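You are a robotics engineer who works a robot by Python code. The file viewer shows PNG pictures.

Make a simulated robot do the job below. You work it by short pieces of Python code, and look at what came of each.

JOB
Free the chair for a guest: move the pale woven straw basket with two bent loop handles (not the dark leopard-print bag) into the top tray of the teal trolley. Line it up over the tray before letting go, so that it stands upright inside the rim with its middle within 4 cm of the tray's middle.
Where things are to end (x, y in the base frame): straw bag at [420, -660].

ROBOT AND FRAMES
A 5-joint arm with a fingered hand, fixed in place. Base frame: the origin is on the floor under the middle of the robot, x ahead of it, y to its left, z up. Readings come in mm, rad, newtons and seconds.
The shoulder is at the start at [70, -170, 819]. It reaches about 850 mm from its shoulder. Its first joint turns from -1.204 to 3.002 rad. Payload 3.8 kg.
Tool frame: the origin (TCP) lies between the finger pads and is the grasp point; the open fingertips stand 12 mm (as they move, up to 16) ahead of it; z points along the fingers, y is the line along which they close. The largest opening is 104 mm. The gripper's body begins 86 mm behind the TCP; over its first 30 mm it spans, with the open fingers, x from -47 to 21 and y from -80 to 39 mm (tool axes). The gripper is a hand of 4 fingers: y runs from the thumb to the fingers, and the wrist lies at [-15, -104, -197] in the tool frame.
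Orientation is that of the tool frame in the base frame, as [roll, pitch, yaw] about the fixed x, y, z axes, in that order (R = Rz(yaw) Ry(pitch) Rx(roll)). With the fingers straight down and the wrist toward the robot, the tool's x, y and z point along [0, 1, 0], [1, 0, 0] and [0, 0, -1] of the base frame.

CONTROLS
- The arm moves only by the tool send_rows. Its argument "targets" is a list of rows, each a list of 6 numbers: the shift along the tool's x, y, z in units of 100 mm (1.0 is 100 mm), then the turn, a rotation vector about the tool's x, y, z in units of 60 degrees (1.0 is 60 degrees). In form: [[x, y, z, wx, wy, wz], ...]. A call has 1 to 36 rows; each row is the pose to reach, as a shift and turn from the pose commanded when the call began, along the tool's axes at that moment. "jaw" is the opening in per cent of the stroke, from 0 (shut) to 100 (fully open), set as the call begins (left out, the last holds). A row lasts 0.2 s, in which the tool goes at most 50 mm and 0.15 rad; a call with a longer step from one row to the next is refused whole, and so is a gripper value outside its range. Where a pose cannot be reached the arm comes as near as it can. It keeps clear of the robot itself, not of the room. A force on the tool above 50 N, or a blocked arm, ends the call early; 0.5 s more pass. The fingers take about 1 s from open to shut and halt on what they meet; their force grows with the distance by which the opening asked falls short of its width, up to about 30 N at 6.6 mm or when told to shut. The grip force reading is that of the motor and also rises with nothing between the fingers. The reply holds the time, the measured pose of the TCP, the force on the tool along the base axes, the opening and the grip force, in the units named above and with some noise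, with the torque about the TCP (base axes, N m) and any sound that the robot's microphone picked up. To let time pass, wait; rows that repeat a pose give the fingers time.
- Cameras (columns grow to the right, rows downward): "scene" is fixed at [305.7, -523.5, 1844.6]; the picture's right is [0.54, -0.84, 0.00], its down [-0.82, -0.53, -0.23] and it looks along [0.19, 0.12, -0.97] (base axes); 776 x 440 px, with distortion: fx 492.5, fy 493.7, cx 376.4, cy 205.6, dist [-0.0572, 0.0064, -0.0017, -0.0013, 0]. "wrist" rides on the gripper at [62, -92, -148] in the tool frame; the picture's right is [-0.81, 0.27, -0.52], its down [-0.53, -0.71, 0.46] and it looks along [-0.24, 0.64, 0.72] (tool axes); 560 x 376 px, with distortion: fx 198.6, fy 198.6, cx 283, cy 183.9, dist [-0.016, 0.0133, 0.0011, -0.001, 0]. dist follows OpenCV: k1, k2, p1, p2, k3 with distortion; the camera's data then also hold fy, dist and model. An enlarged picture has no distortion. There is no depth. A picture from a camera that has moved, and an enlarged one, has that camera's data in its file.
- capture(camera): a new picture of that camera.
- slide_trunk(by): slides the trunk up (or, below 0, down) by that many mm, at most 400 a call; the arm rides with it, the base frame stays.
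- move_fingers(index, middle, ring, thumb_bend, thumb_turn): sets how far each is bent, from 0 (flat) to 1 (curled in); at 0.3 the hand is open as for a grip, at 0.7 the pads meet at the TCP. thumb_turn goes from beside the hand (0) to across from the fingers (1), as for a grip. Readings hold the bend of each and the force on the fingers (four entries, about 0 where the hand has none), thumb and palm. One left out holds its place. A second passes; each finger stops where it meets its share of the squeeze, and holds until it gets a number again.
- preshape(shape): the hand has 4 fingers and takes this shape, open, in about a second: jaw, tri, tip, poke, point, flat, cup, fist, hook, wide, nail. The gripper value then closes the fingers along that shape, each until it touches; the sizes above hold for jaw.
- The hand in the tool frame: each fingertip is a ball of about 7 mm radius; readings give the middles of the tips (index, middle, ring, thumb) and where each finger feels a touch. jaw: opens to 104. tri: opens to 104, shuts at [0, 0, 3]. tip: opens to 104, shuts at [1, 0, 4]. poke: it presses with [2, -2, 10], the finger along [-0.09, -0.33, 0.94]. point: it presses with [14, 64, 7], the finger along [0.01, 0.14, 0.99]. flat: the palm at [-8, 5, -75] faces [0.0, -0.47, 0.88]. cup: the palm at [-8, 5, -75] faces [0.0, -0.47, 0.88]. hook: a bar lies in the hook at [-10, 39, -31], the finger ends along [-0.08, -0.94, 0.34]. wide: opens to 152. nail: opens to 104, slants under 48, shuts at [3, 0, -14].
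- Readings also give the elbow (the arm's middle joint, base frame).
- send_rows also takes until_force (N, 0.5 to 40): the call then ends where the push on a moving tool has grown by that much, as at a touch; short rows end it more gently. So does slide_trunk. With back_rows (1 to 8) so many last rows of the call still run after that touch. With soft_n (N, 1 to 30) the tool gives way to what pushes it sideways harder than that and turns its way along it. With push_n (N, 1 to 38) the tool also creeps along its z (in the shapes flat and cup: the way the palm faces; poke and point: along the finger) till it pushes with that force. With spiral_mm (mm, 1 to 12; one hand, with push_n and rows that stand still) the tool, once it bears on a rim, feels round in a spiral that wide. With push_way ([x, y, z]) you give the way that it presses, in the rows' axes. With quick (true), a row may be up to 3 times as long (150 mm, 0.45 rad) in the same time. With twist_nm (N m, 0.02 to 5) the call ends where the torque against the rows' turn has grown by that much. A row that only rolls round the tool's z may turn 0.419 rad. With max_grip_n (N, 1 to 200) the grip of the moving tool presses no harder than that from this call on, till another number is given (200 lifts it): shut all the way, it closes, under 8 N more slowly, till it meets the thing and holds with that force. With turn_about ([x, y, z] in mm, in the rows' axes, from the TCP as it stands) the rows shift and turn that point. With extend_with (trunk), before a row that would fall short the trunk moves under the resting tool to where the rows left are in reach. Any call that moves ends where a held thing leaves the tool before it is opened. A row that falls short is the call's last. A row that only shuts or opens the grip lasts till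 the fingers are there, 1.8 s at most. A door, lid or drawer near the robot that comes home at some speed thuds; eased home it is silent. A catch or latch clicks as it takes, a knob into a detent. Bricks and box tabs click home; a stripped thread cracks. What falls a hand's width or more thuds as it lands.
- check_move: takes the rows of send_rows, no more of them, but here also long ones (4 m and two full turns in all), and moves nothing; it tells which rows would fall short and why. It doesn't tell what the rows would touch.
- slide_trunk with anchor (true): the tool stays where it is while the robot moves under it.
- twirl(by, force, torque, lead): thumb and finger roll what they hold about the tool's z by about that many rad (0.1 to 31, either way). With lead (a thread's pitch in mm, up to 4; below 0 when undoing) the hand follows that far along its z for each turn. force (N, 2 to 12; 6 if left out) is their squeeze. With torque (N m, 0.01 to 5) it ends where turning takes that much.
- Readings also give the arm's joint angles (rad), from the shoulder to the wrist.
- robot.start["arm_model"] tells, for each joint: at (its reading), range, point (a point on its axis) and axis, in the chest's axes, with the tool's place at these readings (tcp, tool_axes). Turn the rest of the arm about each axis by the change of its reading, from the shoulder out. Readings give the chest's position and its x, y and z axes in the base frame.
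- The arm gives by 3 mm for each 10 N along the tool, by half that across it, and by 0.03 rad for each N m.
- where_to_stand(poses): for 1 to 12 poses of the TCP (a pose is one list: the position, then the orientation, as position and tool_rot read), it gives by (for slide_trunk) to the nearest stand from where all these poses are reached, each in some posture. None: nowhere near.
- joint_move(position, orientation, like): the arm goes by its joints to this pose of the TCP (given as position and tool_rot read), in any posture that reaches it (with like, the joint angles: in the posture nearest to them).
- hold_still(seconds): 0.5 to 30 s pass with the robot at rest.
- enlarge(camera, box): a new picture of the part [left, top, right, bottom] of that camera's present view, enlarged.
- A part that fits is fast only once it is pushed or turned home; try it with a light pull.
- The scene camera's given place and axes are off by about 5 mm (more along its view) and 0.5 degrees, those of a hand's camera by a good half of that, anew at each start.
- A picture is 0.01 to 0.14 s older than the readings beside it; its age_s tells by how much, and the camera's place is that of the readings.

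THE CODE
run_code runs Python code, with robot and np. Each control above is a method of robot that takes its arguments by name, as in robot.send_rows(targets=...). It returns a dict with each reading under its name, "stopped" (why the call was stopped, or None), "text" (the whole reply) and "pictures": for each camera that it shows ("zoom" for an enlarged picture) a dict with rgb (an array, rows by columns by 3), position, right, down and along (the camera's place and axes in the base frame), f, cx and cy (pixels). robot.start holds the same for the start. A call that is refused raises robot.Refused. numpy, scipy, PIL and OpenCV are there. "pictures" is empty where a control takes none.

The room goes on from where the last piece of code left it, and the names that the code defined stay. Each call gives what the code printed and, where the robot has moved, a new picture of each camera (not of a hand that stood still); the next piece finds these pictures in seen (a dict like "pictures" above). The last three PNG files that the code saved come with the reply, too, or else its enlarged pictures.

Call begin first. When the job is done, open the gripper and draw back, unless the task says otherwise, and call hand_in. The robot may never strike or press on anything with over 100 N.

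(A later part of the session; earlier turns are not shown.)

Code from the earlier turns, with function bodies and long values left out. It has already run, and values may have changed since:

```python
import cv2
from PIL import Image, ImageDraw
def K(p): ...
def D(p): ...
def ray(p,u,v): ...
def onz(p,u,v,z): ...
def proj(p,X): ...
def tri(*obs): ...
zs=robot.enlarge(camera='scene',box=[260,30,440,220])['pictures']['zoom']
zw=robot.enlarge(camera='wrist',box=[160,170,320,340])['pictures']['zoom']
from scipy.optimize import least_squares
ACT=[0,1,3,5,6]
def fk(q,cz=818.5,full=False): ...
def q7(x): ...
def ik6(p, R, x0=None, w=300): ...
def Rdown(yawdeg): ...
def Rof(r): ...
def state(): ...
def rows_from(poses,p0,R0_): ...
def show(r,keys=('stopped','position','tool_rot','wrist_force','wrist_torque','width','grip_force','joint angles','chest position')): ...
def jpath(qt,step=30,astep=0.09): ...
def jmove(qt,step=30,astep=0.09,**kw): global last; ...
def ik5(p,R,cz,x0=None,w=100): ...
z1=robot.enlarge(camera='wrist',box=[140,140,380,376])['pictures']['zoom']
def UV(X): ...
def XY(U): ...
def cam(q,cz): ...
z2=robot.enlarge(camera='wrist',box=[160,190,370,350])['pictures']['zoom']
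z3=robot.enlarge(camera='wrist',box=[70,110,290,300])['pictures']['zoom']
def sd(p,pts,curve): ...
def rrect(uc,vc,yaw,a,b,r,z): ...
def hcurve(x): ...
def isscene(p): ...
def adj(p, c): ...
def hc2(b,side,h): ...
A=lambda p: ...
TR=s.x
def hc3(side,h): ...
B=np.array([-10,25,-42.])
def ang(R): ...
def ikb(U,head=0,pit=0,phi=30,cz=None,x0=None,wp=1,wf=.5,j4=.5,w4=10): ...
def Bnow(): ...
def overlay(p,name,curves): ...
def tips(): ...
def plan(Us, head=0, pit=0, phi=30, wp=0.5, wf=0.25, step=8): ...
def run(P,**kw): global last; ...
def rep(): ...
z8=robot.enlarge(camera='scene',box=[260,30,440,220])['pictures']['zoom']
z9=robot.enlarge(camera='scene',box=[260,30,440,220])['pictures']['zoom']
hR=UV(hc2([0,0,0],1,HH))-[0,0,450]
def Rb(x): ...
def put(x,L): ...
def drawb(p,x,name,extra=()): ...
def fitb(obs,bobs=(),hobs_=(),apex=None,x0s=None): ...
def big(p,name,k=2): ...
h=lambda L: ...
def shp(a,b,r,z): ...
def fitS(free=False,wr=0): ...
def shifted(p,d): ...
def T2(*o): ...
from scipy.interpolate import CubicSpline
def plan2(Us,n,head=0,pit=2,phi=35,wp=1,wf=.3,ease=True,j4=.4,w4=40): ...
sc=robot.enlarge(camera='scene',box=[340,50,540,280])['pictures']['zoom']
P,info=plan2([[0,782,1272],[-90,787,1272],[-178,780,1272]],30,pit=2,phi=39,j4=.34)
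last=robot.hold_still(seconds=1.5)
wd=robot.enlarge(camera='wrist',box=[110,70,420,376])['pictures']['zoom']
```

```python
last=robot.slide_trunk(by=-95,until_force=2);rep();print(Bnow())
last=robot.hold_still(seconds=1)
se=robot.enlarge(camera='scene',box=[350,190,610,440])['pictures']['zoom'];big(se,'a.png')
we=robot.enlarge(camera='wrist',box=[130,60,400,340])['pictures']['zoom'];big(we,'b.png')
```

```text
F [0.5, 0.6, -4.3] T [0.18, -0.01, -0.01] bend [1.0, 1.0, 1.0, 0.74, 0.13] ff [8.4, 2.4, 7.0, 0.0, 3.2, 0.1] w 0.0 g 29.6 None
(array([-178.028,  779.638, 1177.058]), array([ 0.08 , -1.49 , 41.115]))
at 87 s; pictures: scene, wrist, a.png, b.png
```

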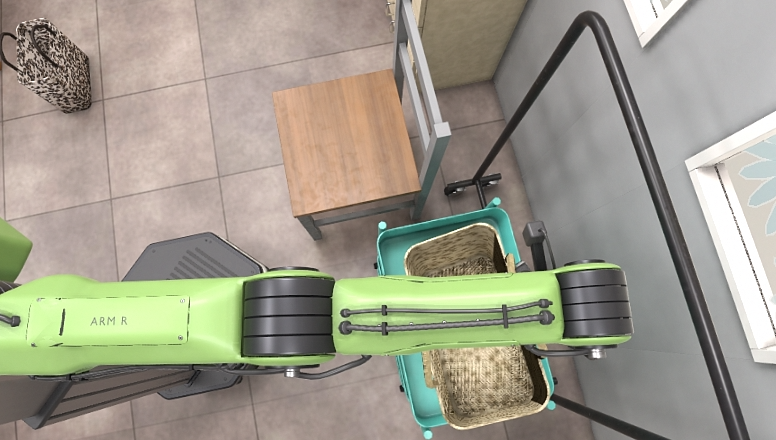

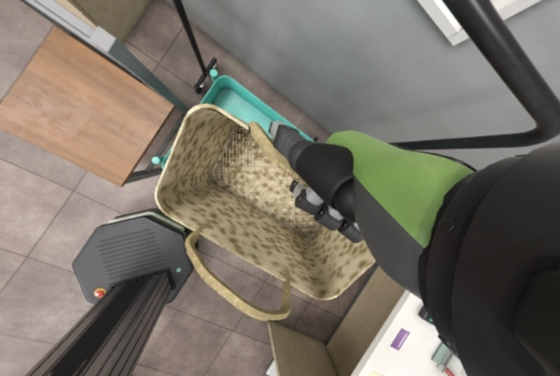

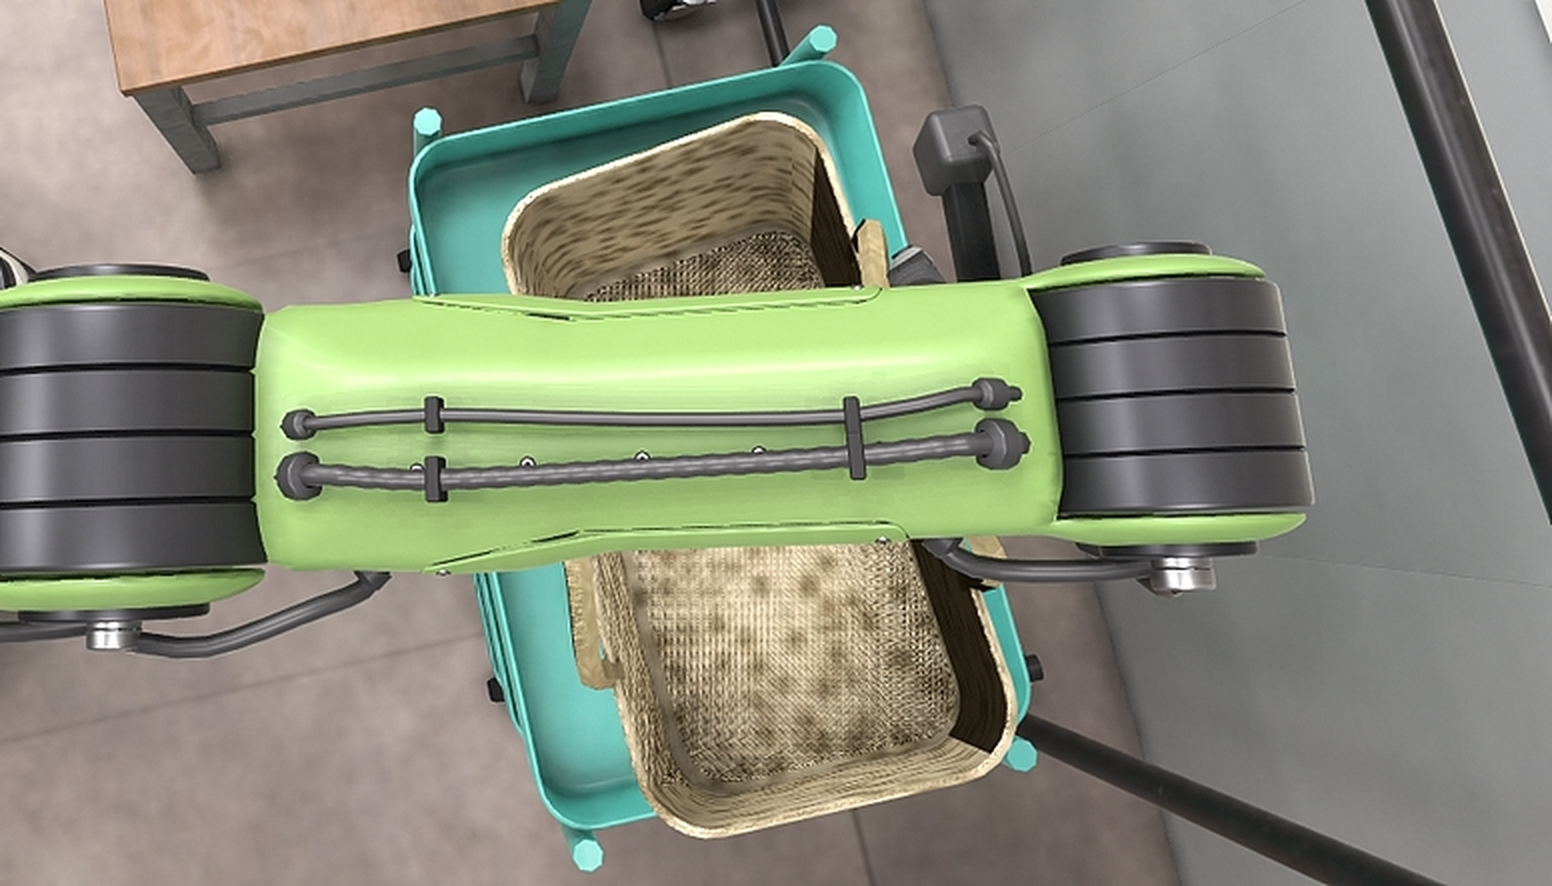

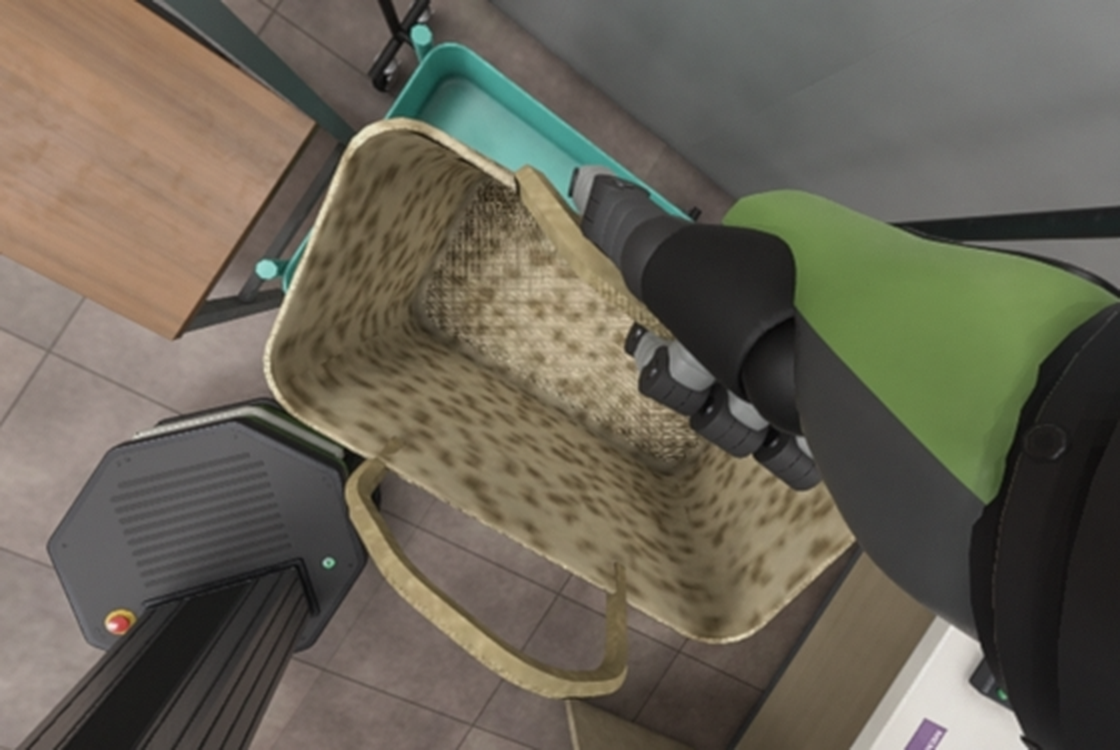

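```python
def TT(a,b): return T2((A(se),a[0]/2,a[1]/2),(A(we),b[0]/2,b[1]/2))
print('rim far-left',TT((515,208),(276,385)),'far-right',TT((795,120),(378,127)),'near-left',TT((685,832),(728,637)))
print('floor far-right',TT((800,228),(485,175)),'near-left',TT((692,790),(678,474)))
print('posts',TT((428,122),(266,269)),TT((823,39),(421,36)))
rimE=[(se,h([(505,260),(515,208),(550,188),(650,155),(755,118),(795,120),(825,160),(850,220),(985,615),(1012,700),(1008,745),(970,778),(850,805),(720,835),(675,825),(645,780),(620,690)])),(we,h([(505,175),(450,143),(400,123),(355,142),(320,220),(272,350),(280,395),(330,432),(480,520),(640,610),(715,640),(770,615),(850,545)]))]
inE=[(se,h([(590,293),(680,260),(770,228),(810,245),(915,560),(955,690),(945,740),(850,770),(720,795),(680,770),(650,670),(625,565)])),(we,h([(485,178),(440,255),(418,315),(470,360),(570,420),(670,472),(705,455)]))]
def fitE(rimo,ino,x0):
    def f(x):
        return np.concatenate([sd(A(p),pts,put(x,shp(139,77,26,253))) for p,pts in rimo]+[.6*sd(A(p),pts,put(x,shp(x[6],x[7],22,x[8]))) for p,pts in ino]+[(x[6:]-[133,71,32])*[.5,.5,.3]])
    s=least_squares(f,np.r_[x0,133,71,32],loss='soft_l1',f_scale=2,x_scale=[2,2,2,.5,.5,.5,1,1,1]);print(s.x,np.abs(s.fun).mean());print(s.fun.round().astype(int));return s.x[:6]
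xe=fitE(rimE,inE,[-175,765,840,12,0,0])
print('apex',UV(put(xe,hR[21:22])),'bottom corners',UV(put(xe,np.array([[130,-77,0],[-130,-77,0],[130,77,0],[-130,77,0.]]))))
drawb(se,xe,'a.png',[rrect(*TR)]);drawb(we,xe,'b.png',[rrect(*TR)])
```

```text
rim far-left (array([ -53.,  658., 1055.]), [2.8, 2.8]) far-right (array([ -43.,  784., 1104.]), [0.1, 0.1]) near-left (array([-318.,  666., 1095.]), [0.7, 0.7])
floor far-right (array([-77., 810., 962.]), [1.5, 1.5]) near-left (array([-342.,  696.,  913.]), [2.2, 2.2])
posts (array([ 53., 642., 775.]), [0.8, 0.8]) (array([ 54., 904., 772.]), [0.2, 0.2])
[-218.489  771.553  844.522    9.916    9.435   -1.566  136.784   73.65    60.57 ] 2.411794920294143
[  0  -1   0  -2  -5  -4   2   0   2   3   0  -3  -2  -2  -1   1   0   1   3  -3  -9  -7   2   5   5   3   2   4  -3 -13   3   0  -2  -1   1   3   1
  -1   1  -1  -2   0  -1  -1   1  -1  -1   1  -3   2   1   9]
apex [[-159.758  781.106 1196.249]] bottom corners [[ -94.542  692.286  810.132]
 [-350.929  699.297  852.753]
 [ -86.049  843.81   836.291]
 [-342.436  850.821  878.912]]
at 87 s; pictures: a.png, b.png
```

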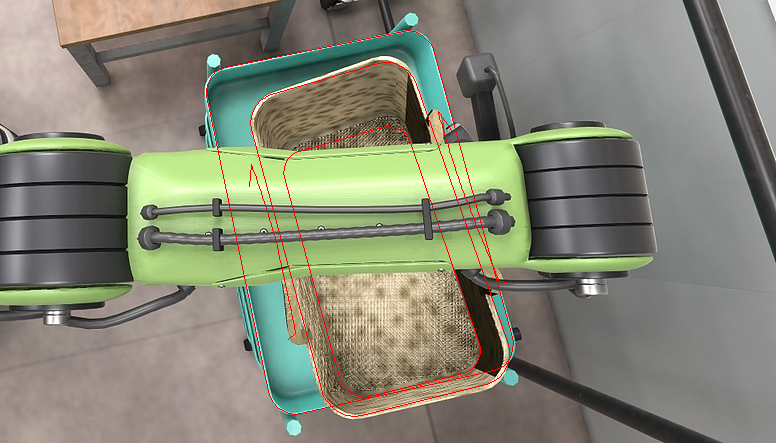

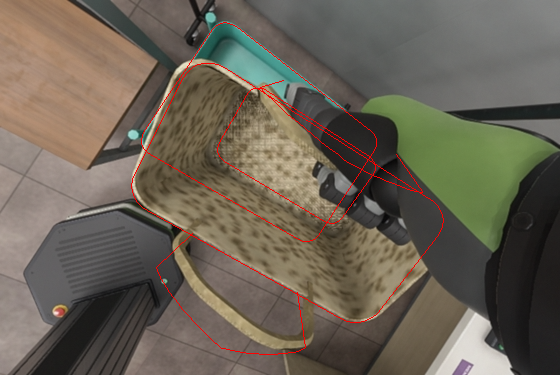

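```python
for U in ([-178,780,1177],[-178,790,1177],[-178,790,1060],[-178,800,1060],[-178,820,1050],[-178,840,1040],[-178,875,1040]):
    x,Ub,a=ikb(U,pit=7,phi=35,x0=np.array([1.7,.96,.3,-1.8,-.2,U[2]+100]),wp=3,wf=.2,j4=.3,w4=30);print(x,Ub.round(),a.round(1))
```

```text
[   1.721    0.99     0.3     -1.949   -0.198 1240.162] [-178.  780. 1177.] [-0.   7.  35.3]
[   1.734    0.988    0.297   -1.9     -0.195 1235.82 ] [-178.  790. 1177.] [ 0.   7.  32.3]
[   1.734    0.988    0.297   -1.9     -0.195 1118.82 ] [-178.  790. 1060.] [ 0.   7.  32.3]
[   1.746    0.986    0.293   -1.851   -0.193 1114.   ] [-178.  800. 1060.] [ 0.   7.  29.2]
[   1.77     0.981    0.286   -1.751   -0.189 1092.81 ] [-178.  820. 1050.] [ 0.  7. 23.]
[   1.794    0.975    0.277   -1.646   -0.187 1069.321] [-178.  840. 1040.] [ 0.   6.9 16.6]
[   1.837    0.964    0.256   -1.444   -0.187 1038.951] [-178.  875. 1040.] [0.  6.9 4.7]
at 87 s; pictures: none, as the robot has not moved
```

```python
x,Ub,a=ikb([-178,775,1177],pit=6.5,phi=38,x0=np.array([1.7,.96,.3,-1.8,-.2,1250]),wp=3,wf=.3,j4=.27,w4=30);print(x,Ub,a)
zt_=1177+state()[3]-x[5]
P,info=plan2([[-178,775,zt_]],16,pit=6.5,phi=38,wp=3,j4=.27,w4=30)
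for i in info[::3]+info[-1:]:print(i)
run(P)
last=robot.slide_trunk(by=1165-Bnow()[0][2],until_force=2);rep()
last=robot.hold_still(seconds=2);rep();print(last.get('mean force'),Bnow())
se=robot.enlarge(camera='scene',box=[350,190,610,440])['pictures']['zoom'];big(se,'a.png')
we=robot.enlarge(camera='wrist',box=[130,60,400,340])['pictures']['zoom'];big(we,'b.png')
```

```text
[   1.7      0.991    0.27    -1.949   -0.201 1256.275] [-178.  775. 1177.] [ 0.     6.499 37.879]
(array([ 1.53,  0.96,  0.27, -1.87, -0.18]), array([-178.,  780., 1178.]), array([-0. , -1.4, 41. ]))
(array([ 1.55,  0.97,  0.27, -1.89, -0.18]), array([-178.,  779., 1187.]), array([-0.1, -0.3, 40.7]))
(array([ 1.59,  0.98,  0.27, -1.91, -0.19]), array([-178.,  778., 1203.]), array([-0.1,  1.7, 40.1]))
(array([ 1.64,  0.98,  0.27, -1.94, -0.2 ]), array([-178.,  777., 1221.]), array([-0.1,  4. , 39.3]))
(array([ 1.68,  0.99,  0.27, -1.95, -0.2 ]), array([-178.,  775., 1236.]), array([-0.2,  5.8, 38.5]))
(array([ 1.7 ,  0.99,  0.27, -1.96, -0.2 ]), array([-178.,  775., 1241.]), array([-0.2,  6.5, 38.2]))
(array([ 1.7 ,  0.99,  0.27, -1.96, -0.2 ]), array([-178.,  775., 1241.]), array([-0.2,  6.5, 38.2]))
{'stopped': None, 'position': [397.5, -633.7, 1223.3], 'tool_rot': [-2.472, -0.115, 0.795], 'wrist_force': [0.6, -0.1, -3.8], 'wrist_torque': [0.12, 0.08, -0.01], 'width': 0.0, 'grip_force': 30.1, 'joint angles': [1.7, 0.991, 0.0, 0.271, 0.0, -1.957, -0.211], 'chest position': [0.3, -1.0, 1320.3]}
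B (array([-178.512,  774.951, 1239.452]), array([-0.55 ,  6.589, 38.365])) fingers [8.0, 3.0, 5.1, 0.0, 1.6, 0.0]
F [-0.1, 0.4, -5.1] T [0.15, 0.08, 0.03] bend [1.0, 1.0, 1.0, 0.74, 0.13] ff [8.2, 3.1, 4.9, 0.0, 1.4, 0.1] w 0.0 g 30.1 None
F [-0.5, -0.5, -5.2] T [0.16, 0.09, 0.01] bend [1.0, 1.0, 1.0, 0.74, 0.13] ff [8.1, 3.0, 4.8, 0.1, 1.3, 0.0] w 0.0 g 29.7 None
[0.03, -0.19, -4.32] (array([-179.431,  773.466, 1165.852]), array([-0.55 ,  6.589, 38.365]))
at 98 s; pictures: scene, wrist, a.png, b.png
```

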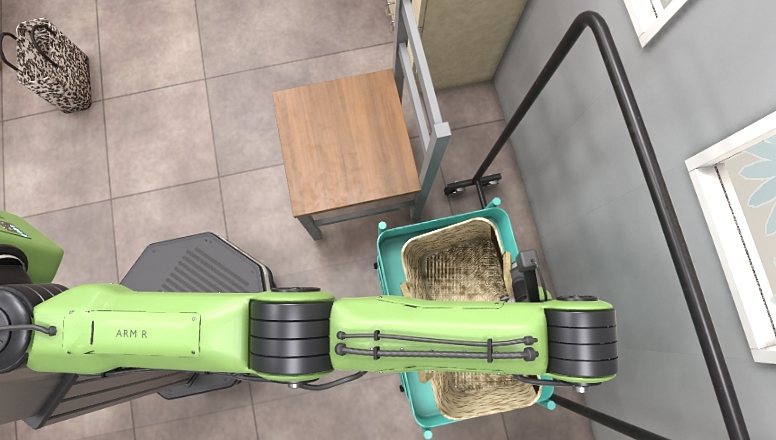

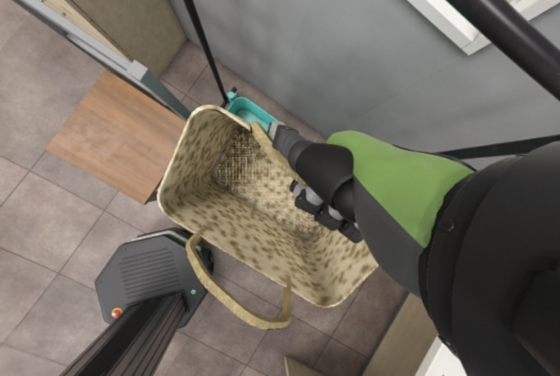

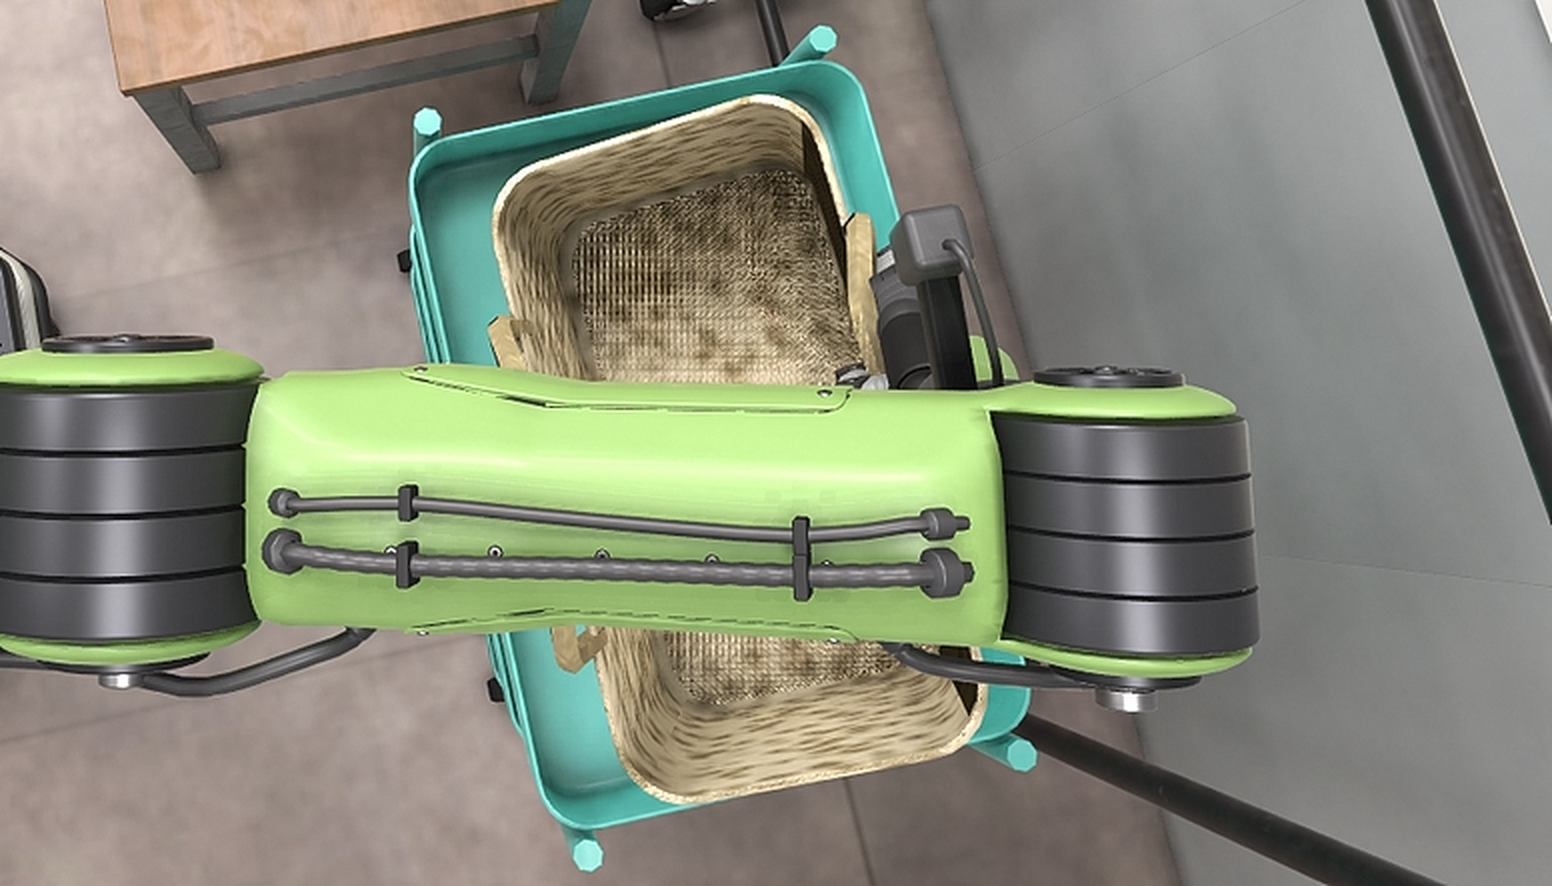

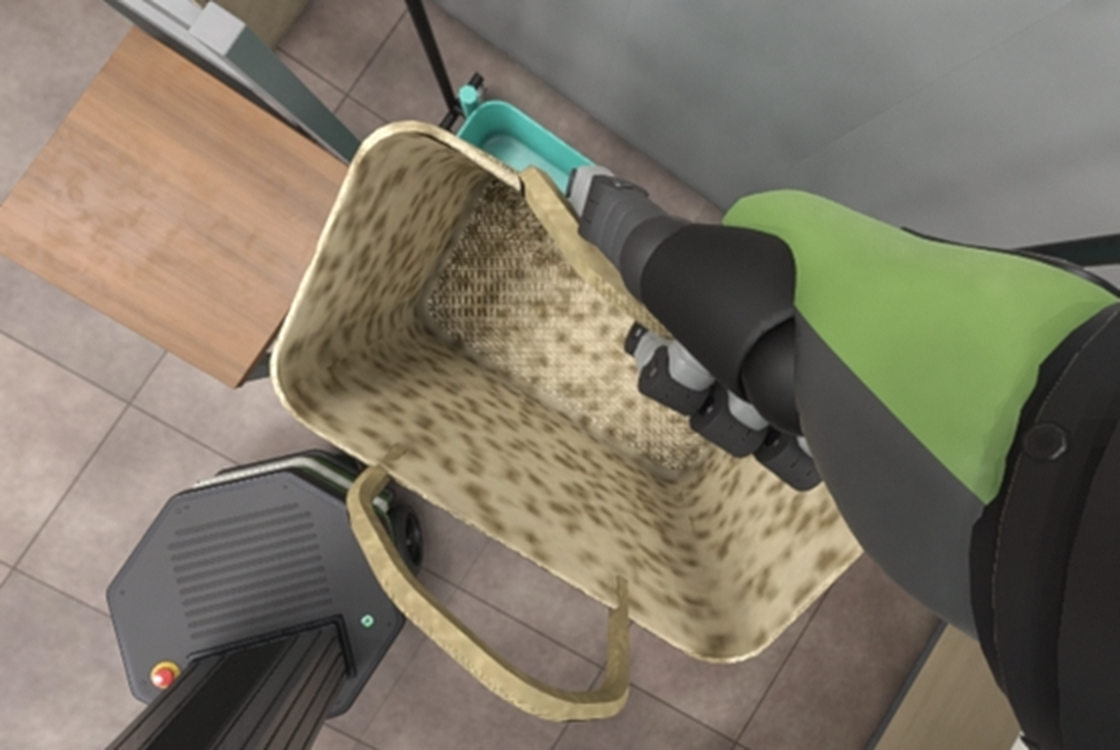

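```python
print('rim far-left',TT((503,185),(284,402)),'far-right',TT((790,102),(388,130)),'near-left',TT((660,795),(735,657)))
print('floor far-left',TT((570,225),(425,325)),'far-right',TT((800,168),(492,180)),'near-left',TT((695,708),(675,487)))
rimE=[(se,h([(497,240),(503,188),(540,165),(650,133),(750,99),(790,102),(820,145),(842,205),(980,690),(972,730),(940,755),(820,778),(700,801),(660,795),(625,760),(602,675)])),(we,h([(515,182),(460,147),(410,126),(365,145),(325,230),(277,360),(288,410),(340,448),(480,530),(640,625),(720,658),(775,635),(858,555)]))]
inE=[(se,h([(568,250),(600,210),(690,185),(780,166),(815,190),(845,330),(582,360),(662,650),(690,703),(790,695),(890,672)])),(we,h([(490,182),(445,260),(423,320),(470,362),(570,425),(670,485),(705,462)]))]
xe=fitE(rimE,inE,[-175,765,830,12,0,0])
print('apex',UV(put(xe,hR[21:22])),'bottom corners',UV(put(xe,np.array([[130,-77,0],[-130,-77,0],[130,77,0],[-130,77,0.]]))))
drawb(se,xe,'a.png',[rrect(*TR)])
```

```text
rim far-left (array([ -43.,  654., 1057.]), [4.9, 4.9]) far-right (array([ -36.,  783., 1106.]), [0.5, 0.5]) near-left (array([-307.,  662., 1070.]), [0.4, 0.4])
floor far-left (array([-50., 701., 888.]), [5.9, 5.9]) far-right (array([-50., 815., 968.]), [2.1, 2.1]) near-left (array([-300.,  702.,  908.]), [4.7, 4.7])
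[-176.174  784.037  837.985   13.92     1.576   -1.204  133.411   72.662   71.677] 2.1096497838014563
[  1   0   1   0  -3  -2   2   1   3   1  -2  -2  -1   0   0  -1   1   1  -2  -5  -4   6   7   4   3   1   2  -3 -10   1  -2  -2  -1   1   5  -2  -1
   0   1   1   0   0   2   0  -2  -2   0   0   1  12]
apex [[-166.661  770.061 1194.309]] bottom corners [[ -48.332  706.594  815.892]
 [-308.176  712.056  823.044]
 [ -44.172  856.017  852.926]
 [-304.016  861.479  860.078]]
at 98 s; pictures: a.png
```

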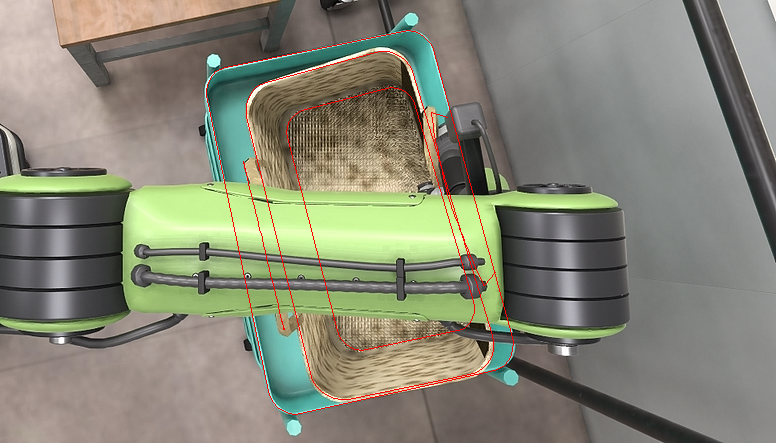

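```python
P,info=plan2([[-171,769,1164]],8,pit=6,phi=40,wp=3,j4=.25,w4=30);print(info[-1])
run(P)
last=robot.hold_still(seconds=1)
last=robot.slide_trunk(by=-140,until_force=1.5);rep();print(Bnow())
last=robot.hold_still(seconds=1);rep();print(last.get('mean force'),Bnow())
se=robot.enlarge(camera='scene',box=[350,190,610,440])['pictures']['zoom'];big(se,'a.png')
we=robot.enlarge(camera='wrist',box=[130,60,400,340])['pictures']['zoom'];big(we,'b.png')
```

```text
(array([ 1.7 ,  0.98,  0.26, -1.98, -0.19]), array([-171.,  769., 1164.]), array([-0.1,  6.9, 40.1]))
{'stopped': None, 'position': [401.5, -622.5, 1147.9], 'tool_rot': [-2.444, -0.12, 0.787], 'wrist_force': [0.2, 1.0, -3.9], 'wrist_torque': [0.14, 0.07, -0.01], 'width': 0.0, 'grip_force': 29.9, 'joint angles': [1.702, 0.979, 0.0, 0.264, 0.0, -1.979, -0.188], 'chest position': [0.7, -1.6, 1244.4]}
B (array([-168.056,  770.236, 1162.716]), array([-0.092,  6.875, 39.969])) fingers [8.6, 3.1, 4.7, 0.0, 1.5, 0.2]
F [-0.9, 0.2, -4.2] T [0.16, 0.02, 0.0] bend [1.0, 1.0, 1.0, 0.74, 0.13] ff [8.9, 3.0, 4.6, 0.0, 1.4, 0.0] w 0.0 g 30.3 None
(array([-169.737,  770.386, 1023.889]), array([ 0.023,  7.047, 40.084]))
F [-0.1, -1.1, -4.0] T [0.16, 0.09, -0.02] bend [1.0, 1.0, 1.0, 0.74, 0.13] ff [8.6, 3.0, 4.8, 0.0, 1.4, 0.1] w 0.0 g 29.8 None
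[0.35, 0.03, -4.51] (array([-169.807,  770.456, 1023.789]), array([ 0.023,  7.047, 40.084]))
at 112 s; pictures: scene, wrist, a.png, b.png
```

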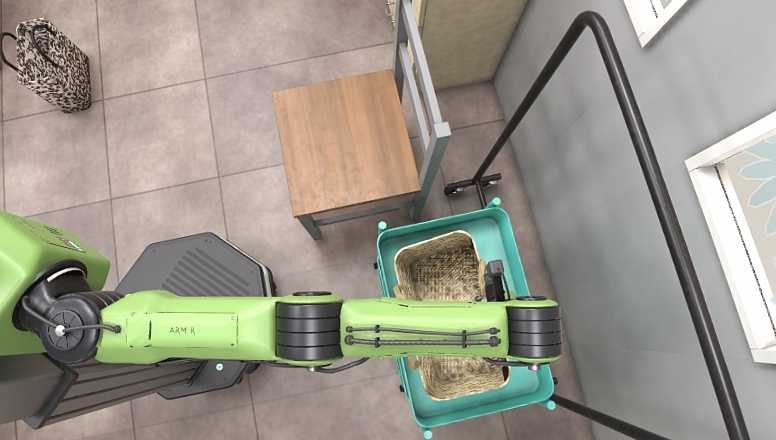

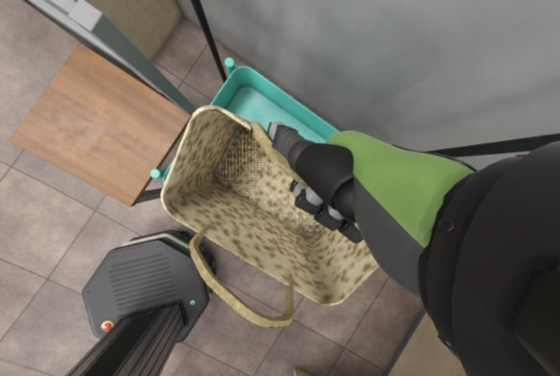

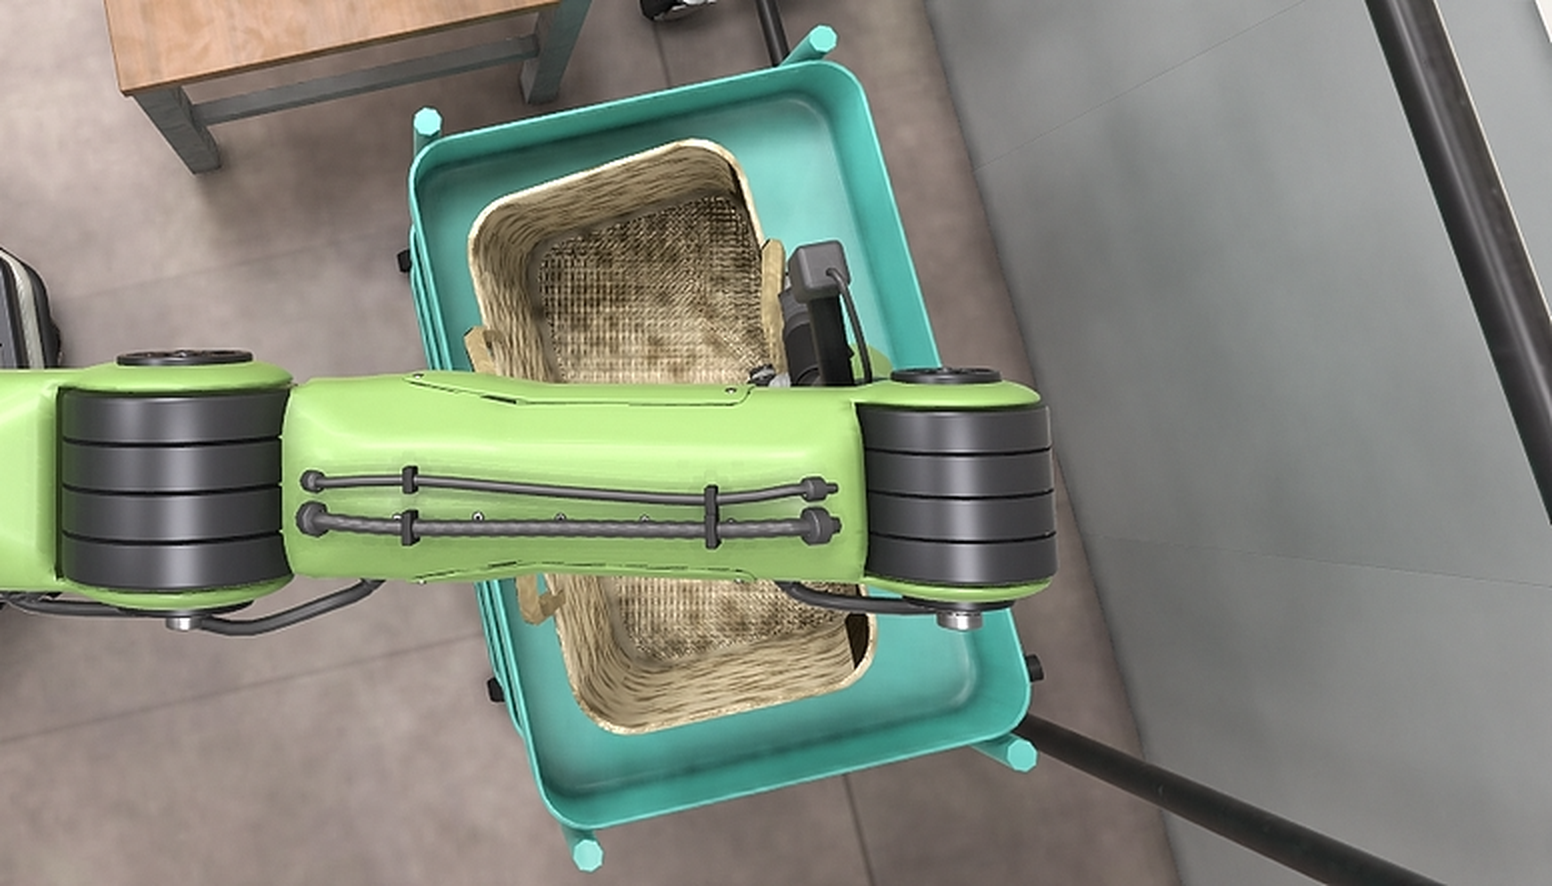

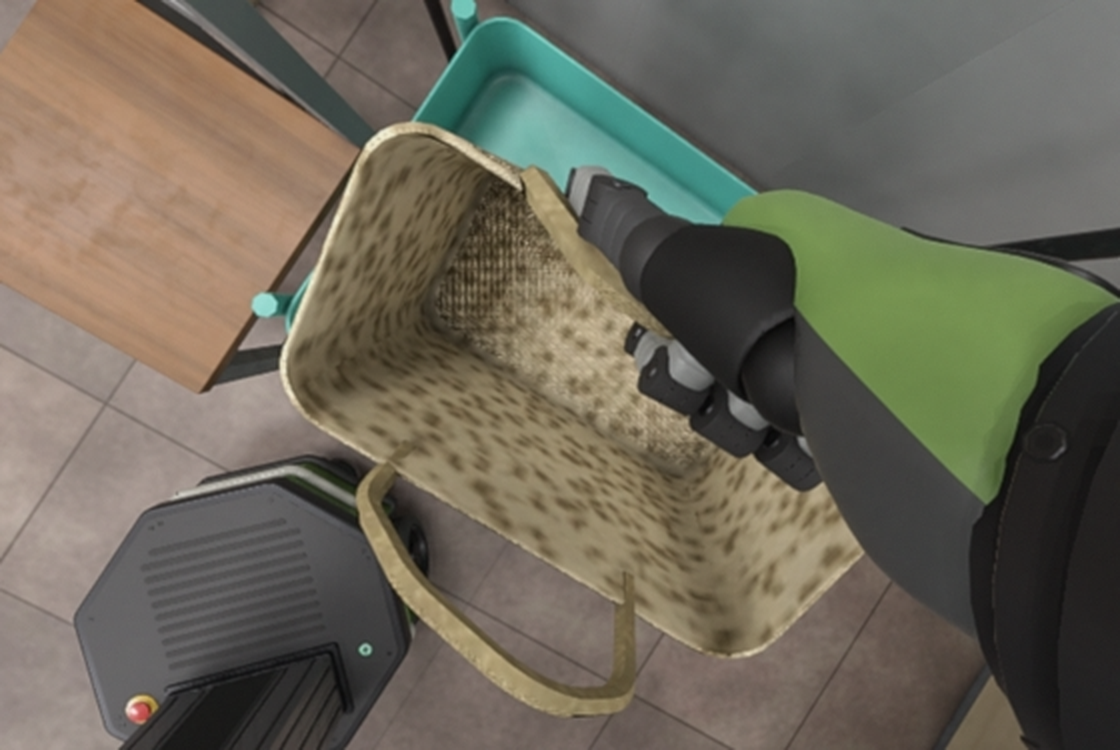

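```python
print('tray floor corner',TT((822,103),(508,74)),'rim corner',TT((848,70),(497,18)))
last=robot.slide_trunk(by=-60,until_force=1.5);rep();print(Bnow())
last=robot.hold_still(seconds=1);rep();print(last.get('mean force'),Bnow())
```

```text
tray floor corner (array([ 25., 911., 695.]), [3.3, 3.3]) rim corner (array([ 29., 911., 779.]), [1.0, 1.0])
F [-0.1, -1.2, -2.9] T [0.16, 0.0, -0.05] bend [1.0, 1.0, 1.0, 0.74, 0.13] ff [9.0, 3.3, 5.3, 0.0, 1.2, 0.1] w 0.0 g 30.4 the force on the tool changed by as much as was asked; the commanded pose is now the measured one
(array([-170.295,  770.396,  978.626]), array([ 0.08 ,  7.047, 39.912]))
F [0.0, -0.5, -1.8] T [0.14, -0.04, -0.02] bend [1.0, 1.0, 1.0, 0.74, 0.13] ff [9.4, 3.7, 5.8, 0.1, 1.4, 0.1] w 0.0 g 30.4 None
[-0.13, -0.73, -2.78] (array([-170.323,  770.935,  978.123]), array([ 0.023,  7.105, 40.026]))
at 116 s; pictures: scene, wrist
```

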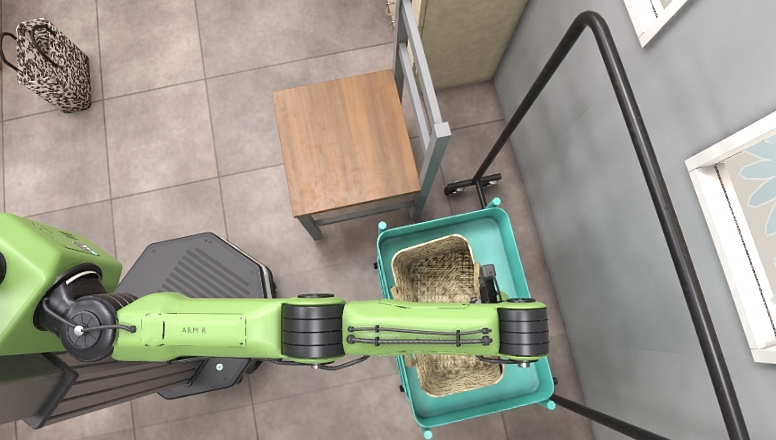

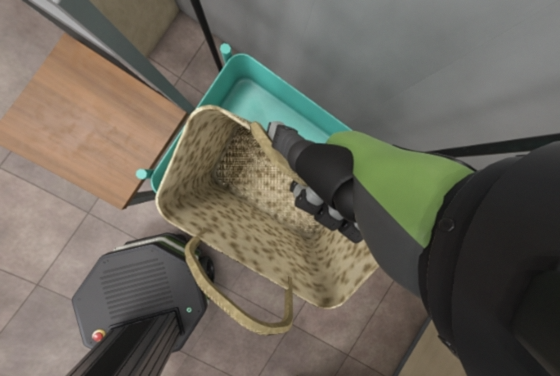

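```python
se=robot.enlarge(camera='scene',box=[370,200,570,430])['pictures']['zoom'];big(se,'a.png')
we=robot.enlarge(camera='wrist',box=[130,40,400,340])['pictures']['zoom'];big(we,'b.png')
Image.fromarray(np.hstack([cv2.resize(z8['rgb'][40:400,230:530],None,fx=2,fy=2,interpolation=cv2.INTER_CUBIC),cv2.resize(z9['rgb'][40:400,200:500],None,fx=2,fy=2,interpolation=cv2.INTER_CUBIC),cv2.resize(zs['rgb'][40:400,200:500],None,fx=2,fy=2,interpolation=cv2.INTER_CUBIC)])).save('c.png')
```

```text
at 116 s; pictures: a.png, b.png, c.png
```

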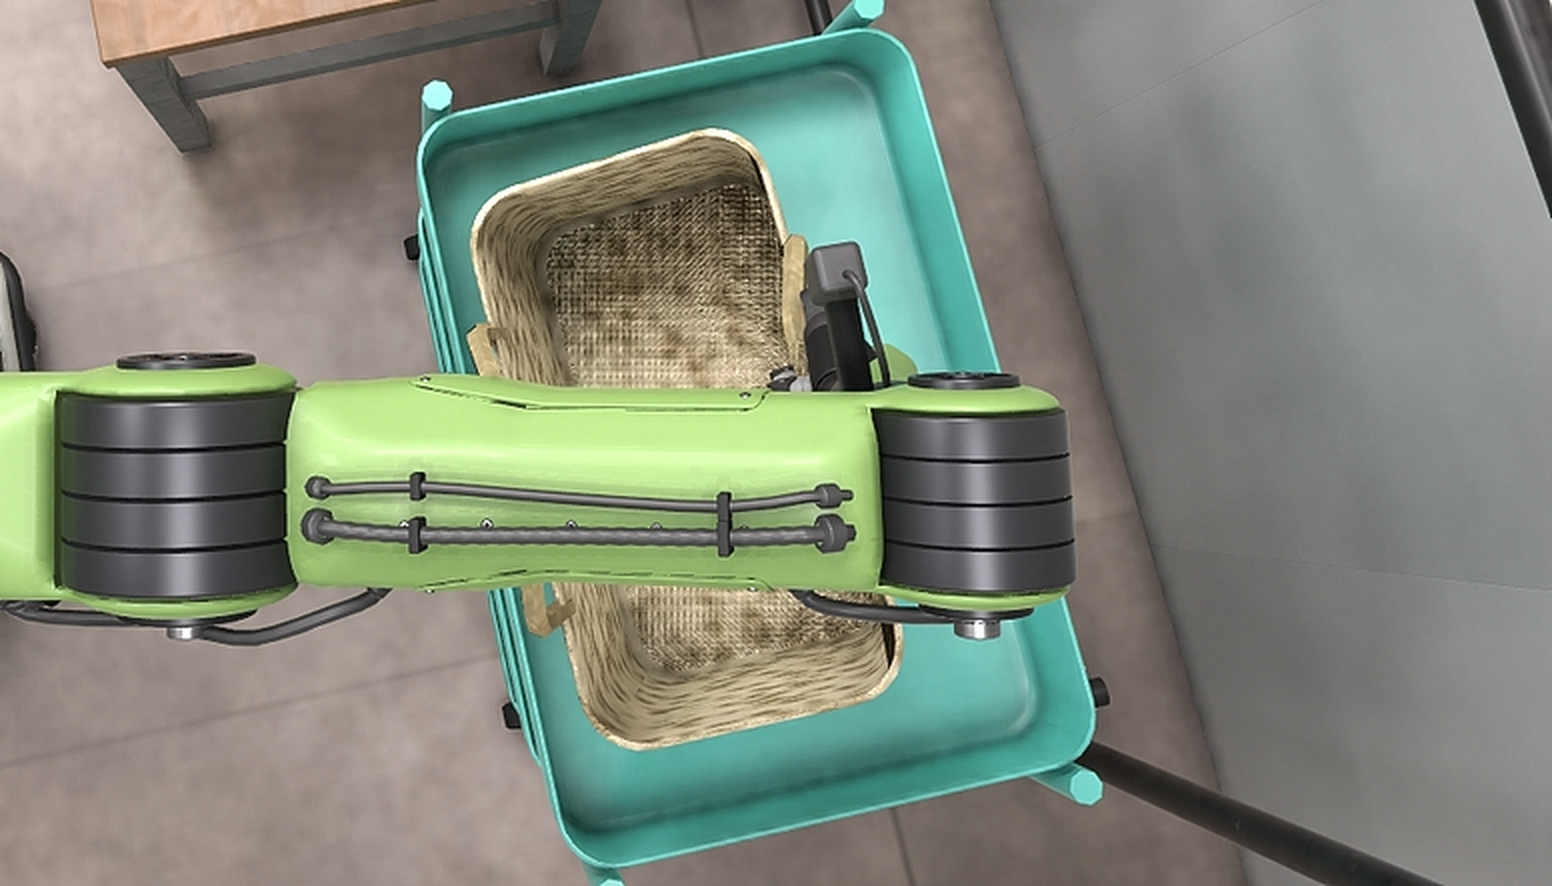

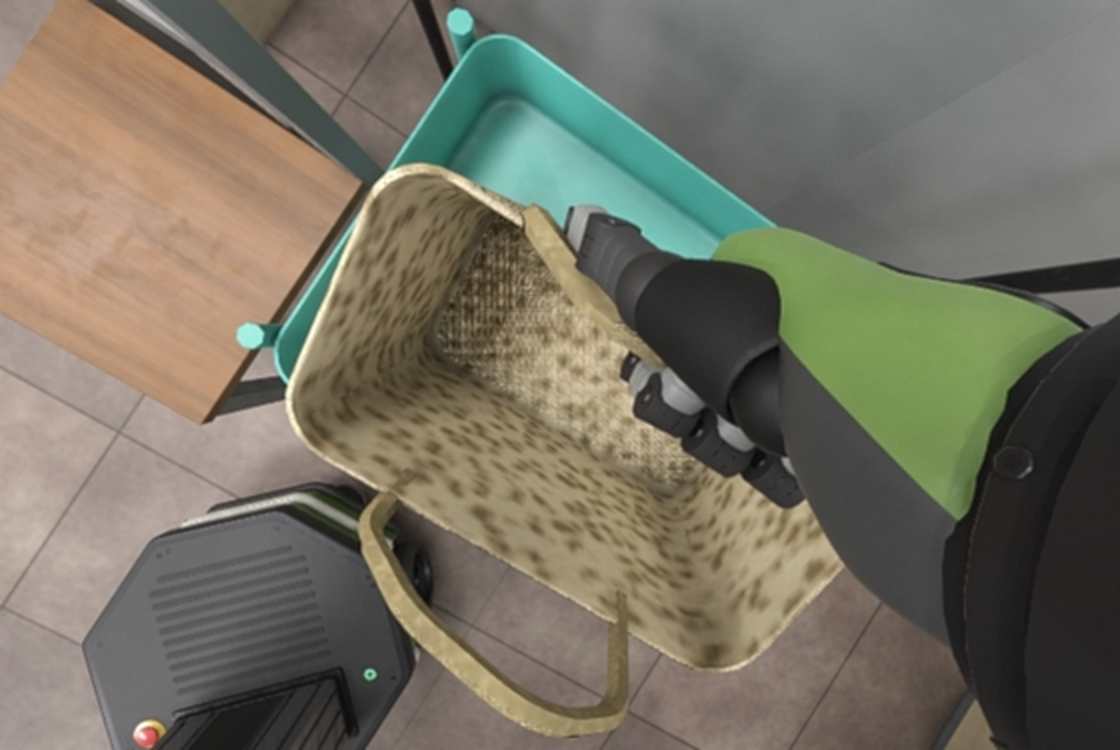

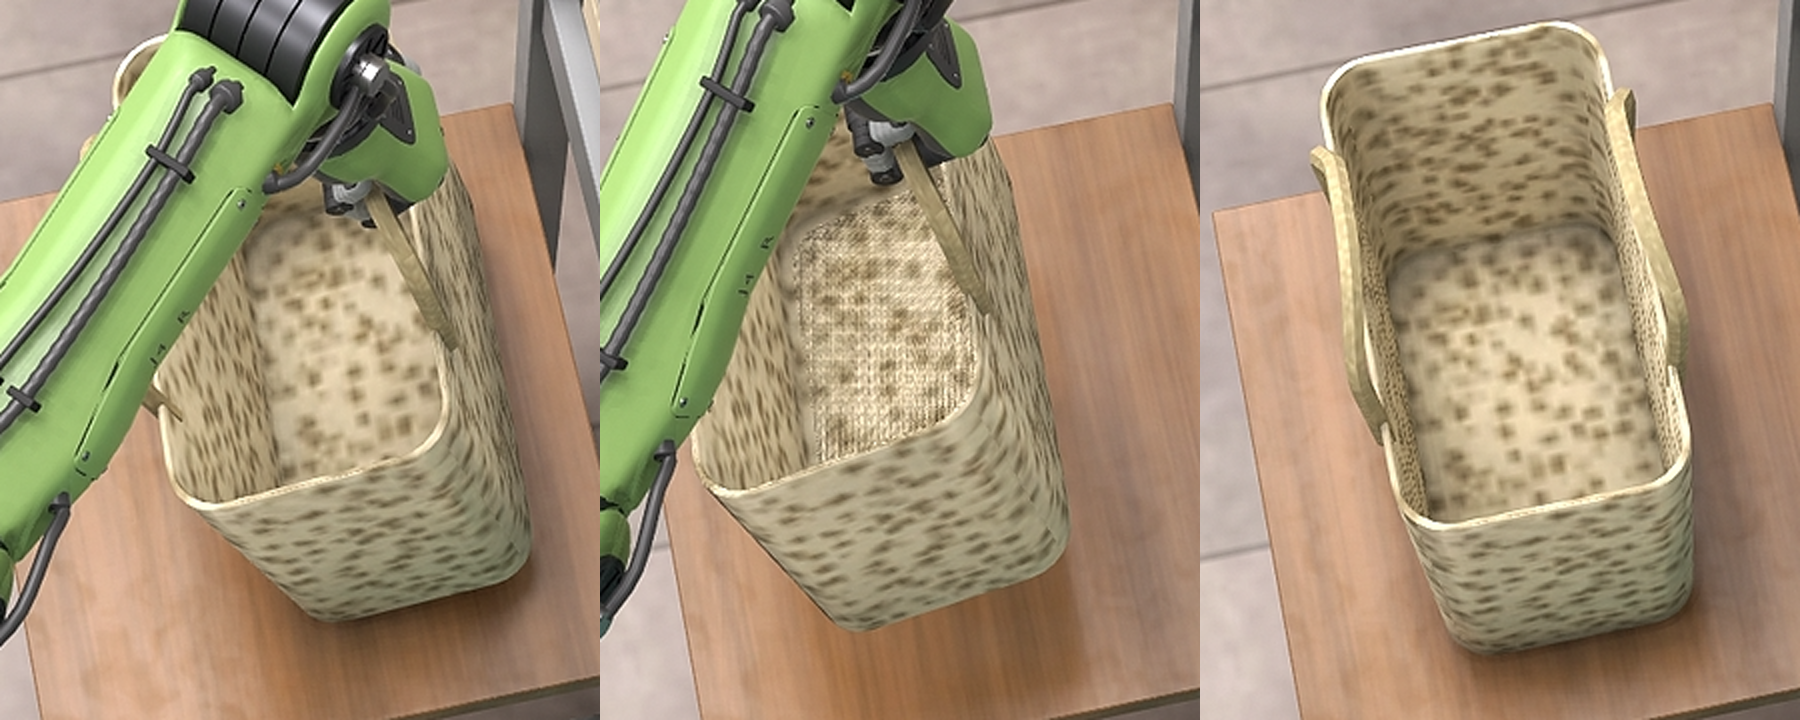

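```python
print('seat NL',TT((103,64),(204,422)),T2((A(zs),258,435),(A(we),102,211)),'seat NR',T2((A(zs),551,373),(A(we),365/2,183/2)))
print('posts',TT((436,95),(250,336)),TT((868,9),(460,21)))
print('tray floor corner',TT((862,78),(510,99)),'rim corner',TT((900,40),(503,35)))
print('rim far-left',TT((482,212),(297,430)),'far-right',TT((740,135),(395,171)),'near-left',TT((612,742),(722,666)))
print('floor far-left',TT((545,238),(436,345)),'near-left',TT((662,678),(672,495)))
print('L tabs',TT((503,338),(412,478)),TT((572,605),(620,595)))
print('state 1 tabs',T2((A(z2),236,65),(A(z1),216,119),(A(zw),199,139)),T2((A(z2),163,235),(A(z1),249,228),(A(zw),232,261),(A(z3),233,304)))
```

```text
seat NL (array([196., 413., 445.]), [3.5, 3.5]) (array([196., 414., 445.]), [3.2, 3.2]) seat NR (array([197., 791., 443.]), [2.1, 2.1])
posts (array([ 53., 642., 779.]), [1.1, 1.1]) (array([ 47., 897., 795.]), [0.7, 0.7])
tray floor corner (array([ 23., 909., 696.]), [0.6, 0.6]) rim corner (array([ 29., 918., 769.]), [0.6, 0.6])
rim far-left (array([-35., 645., 881.]), [2.1, 2.1]) far-right (array([-29., 776., 932.]), [0.9, 0.9]) near-left (array([-298.,  652.,  884.]), [1.1, 1.1])
floor far-left (array([-35., 693., 685.]), [1.9, 1.9]) near-left (array([-294.,  697.,  704.]), [5.8, 5.8])
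L tabs (array([-96., 644., 858.]), [0.7, 0.7]) (array([-234.,  649.,  863.]), [0.6, 0.6])
state 1 tabs (array([466., 512., 666.]), [0.7, 0.8, 1.1]) (array([323., 508., 674.]), [0.8, 0.5, 1.2, 0.7])
at 116 s; pictures: none, as the robot has not moved
```

```python
last=robot.send_rows(targets=[[0]*6]*4,jaw=15);rep()
last=robot.hold_still(seconds=1);rep();print(last.get('mean force'))
P,info=plan2([[-171,796,976]],12,pit=5,phi=33,wp=1,wf=.2,j4=.26,w4=30);print(info[-1])
run(P,until_force=4)
last=robot.hold_still(seconds=1);rep();print(last.get('mean force'),last.get('touch'))
def look():
    global se,we
    se=robot.enlarge(camera='scene',box=[370,200,570,430])['pictures']['zoom'];big(se,'a.png')
    we=robot.enlarge(camera='wrist',box=[100,40,400,376])['pictures']['zoom'];big(we,'b.png')
look()
```

```text
F [0.1, -1.8, 3.9] T [0.04, -0.15, -0.04] bend [0.92, 0.9, 0.9, 0.77, 0.13] ff [0.0, 0.0, 0.1, 0.0, 3.1, 0.1] w 5.8 g 0.1 None
F [0.1, -0.9, 2.8] T [-0.02, -0.02, 0.01] bend [0.92, 0.9, 0.9, 0.75, 0.13] ff [0.1, 0.1, 0.0, 0.0, 2.2, 0.0] w 5.8 g 0.0 None
[1.09, -0.64, 2.57]
(array([ 1.69,  0.97,  0.26, -1.84, -0.18]), array([-171.,  796.,  976.]), array([ 0. ,  4.9, 33.1]))
{'stopped': None, 'position': [418.3, -644.3, 953.6], 'tool_rot': [-2.56, -0.088, 0.784], 'wrist_force': [1.9, -0.4, 1.6], 'wrist_torque': [0.01, 0.02, -0.01], 'width': 5.8, 'grip_force': 0.0, 'joint angles': [1.688, 0.974, 0.0, 0.251, 0.0, -1.841, -0.187], 'chest position': [0.3, -0.5, 1062.4]}
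B (array([-171.706,  795.318,  973.999]), array([ 0.08 ,  5.042, 33.323])) fingers [0.0, 0.1, 0.1, 0.0, 1.7, 0.1]
F [0.6, -1.2, 0.9] T [0.04, -0.06, -0.03] bend [0.92, 0.9, 0.9, 0.78, 0.13] ff [0.0, 0.1, 0.1, 0.0, 1.6, 0.0] w 5.8 g 0.1 None
[0.88, -0.37, 1.49] [None, None, None, [28.8, 0.3, -62.0]]
at 123 s; pictures: scene, wrist, a.png, b.png
```

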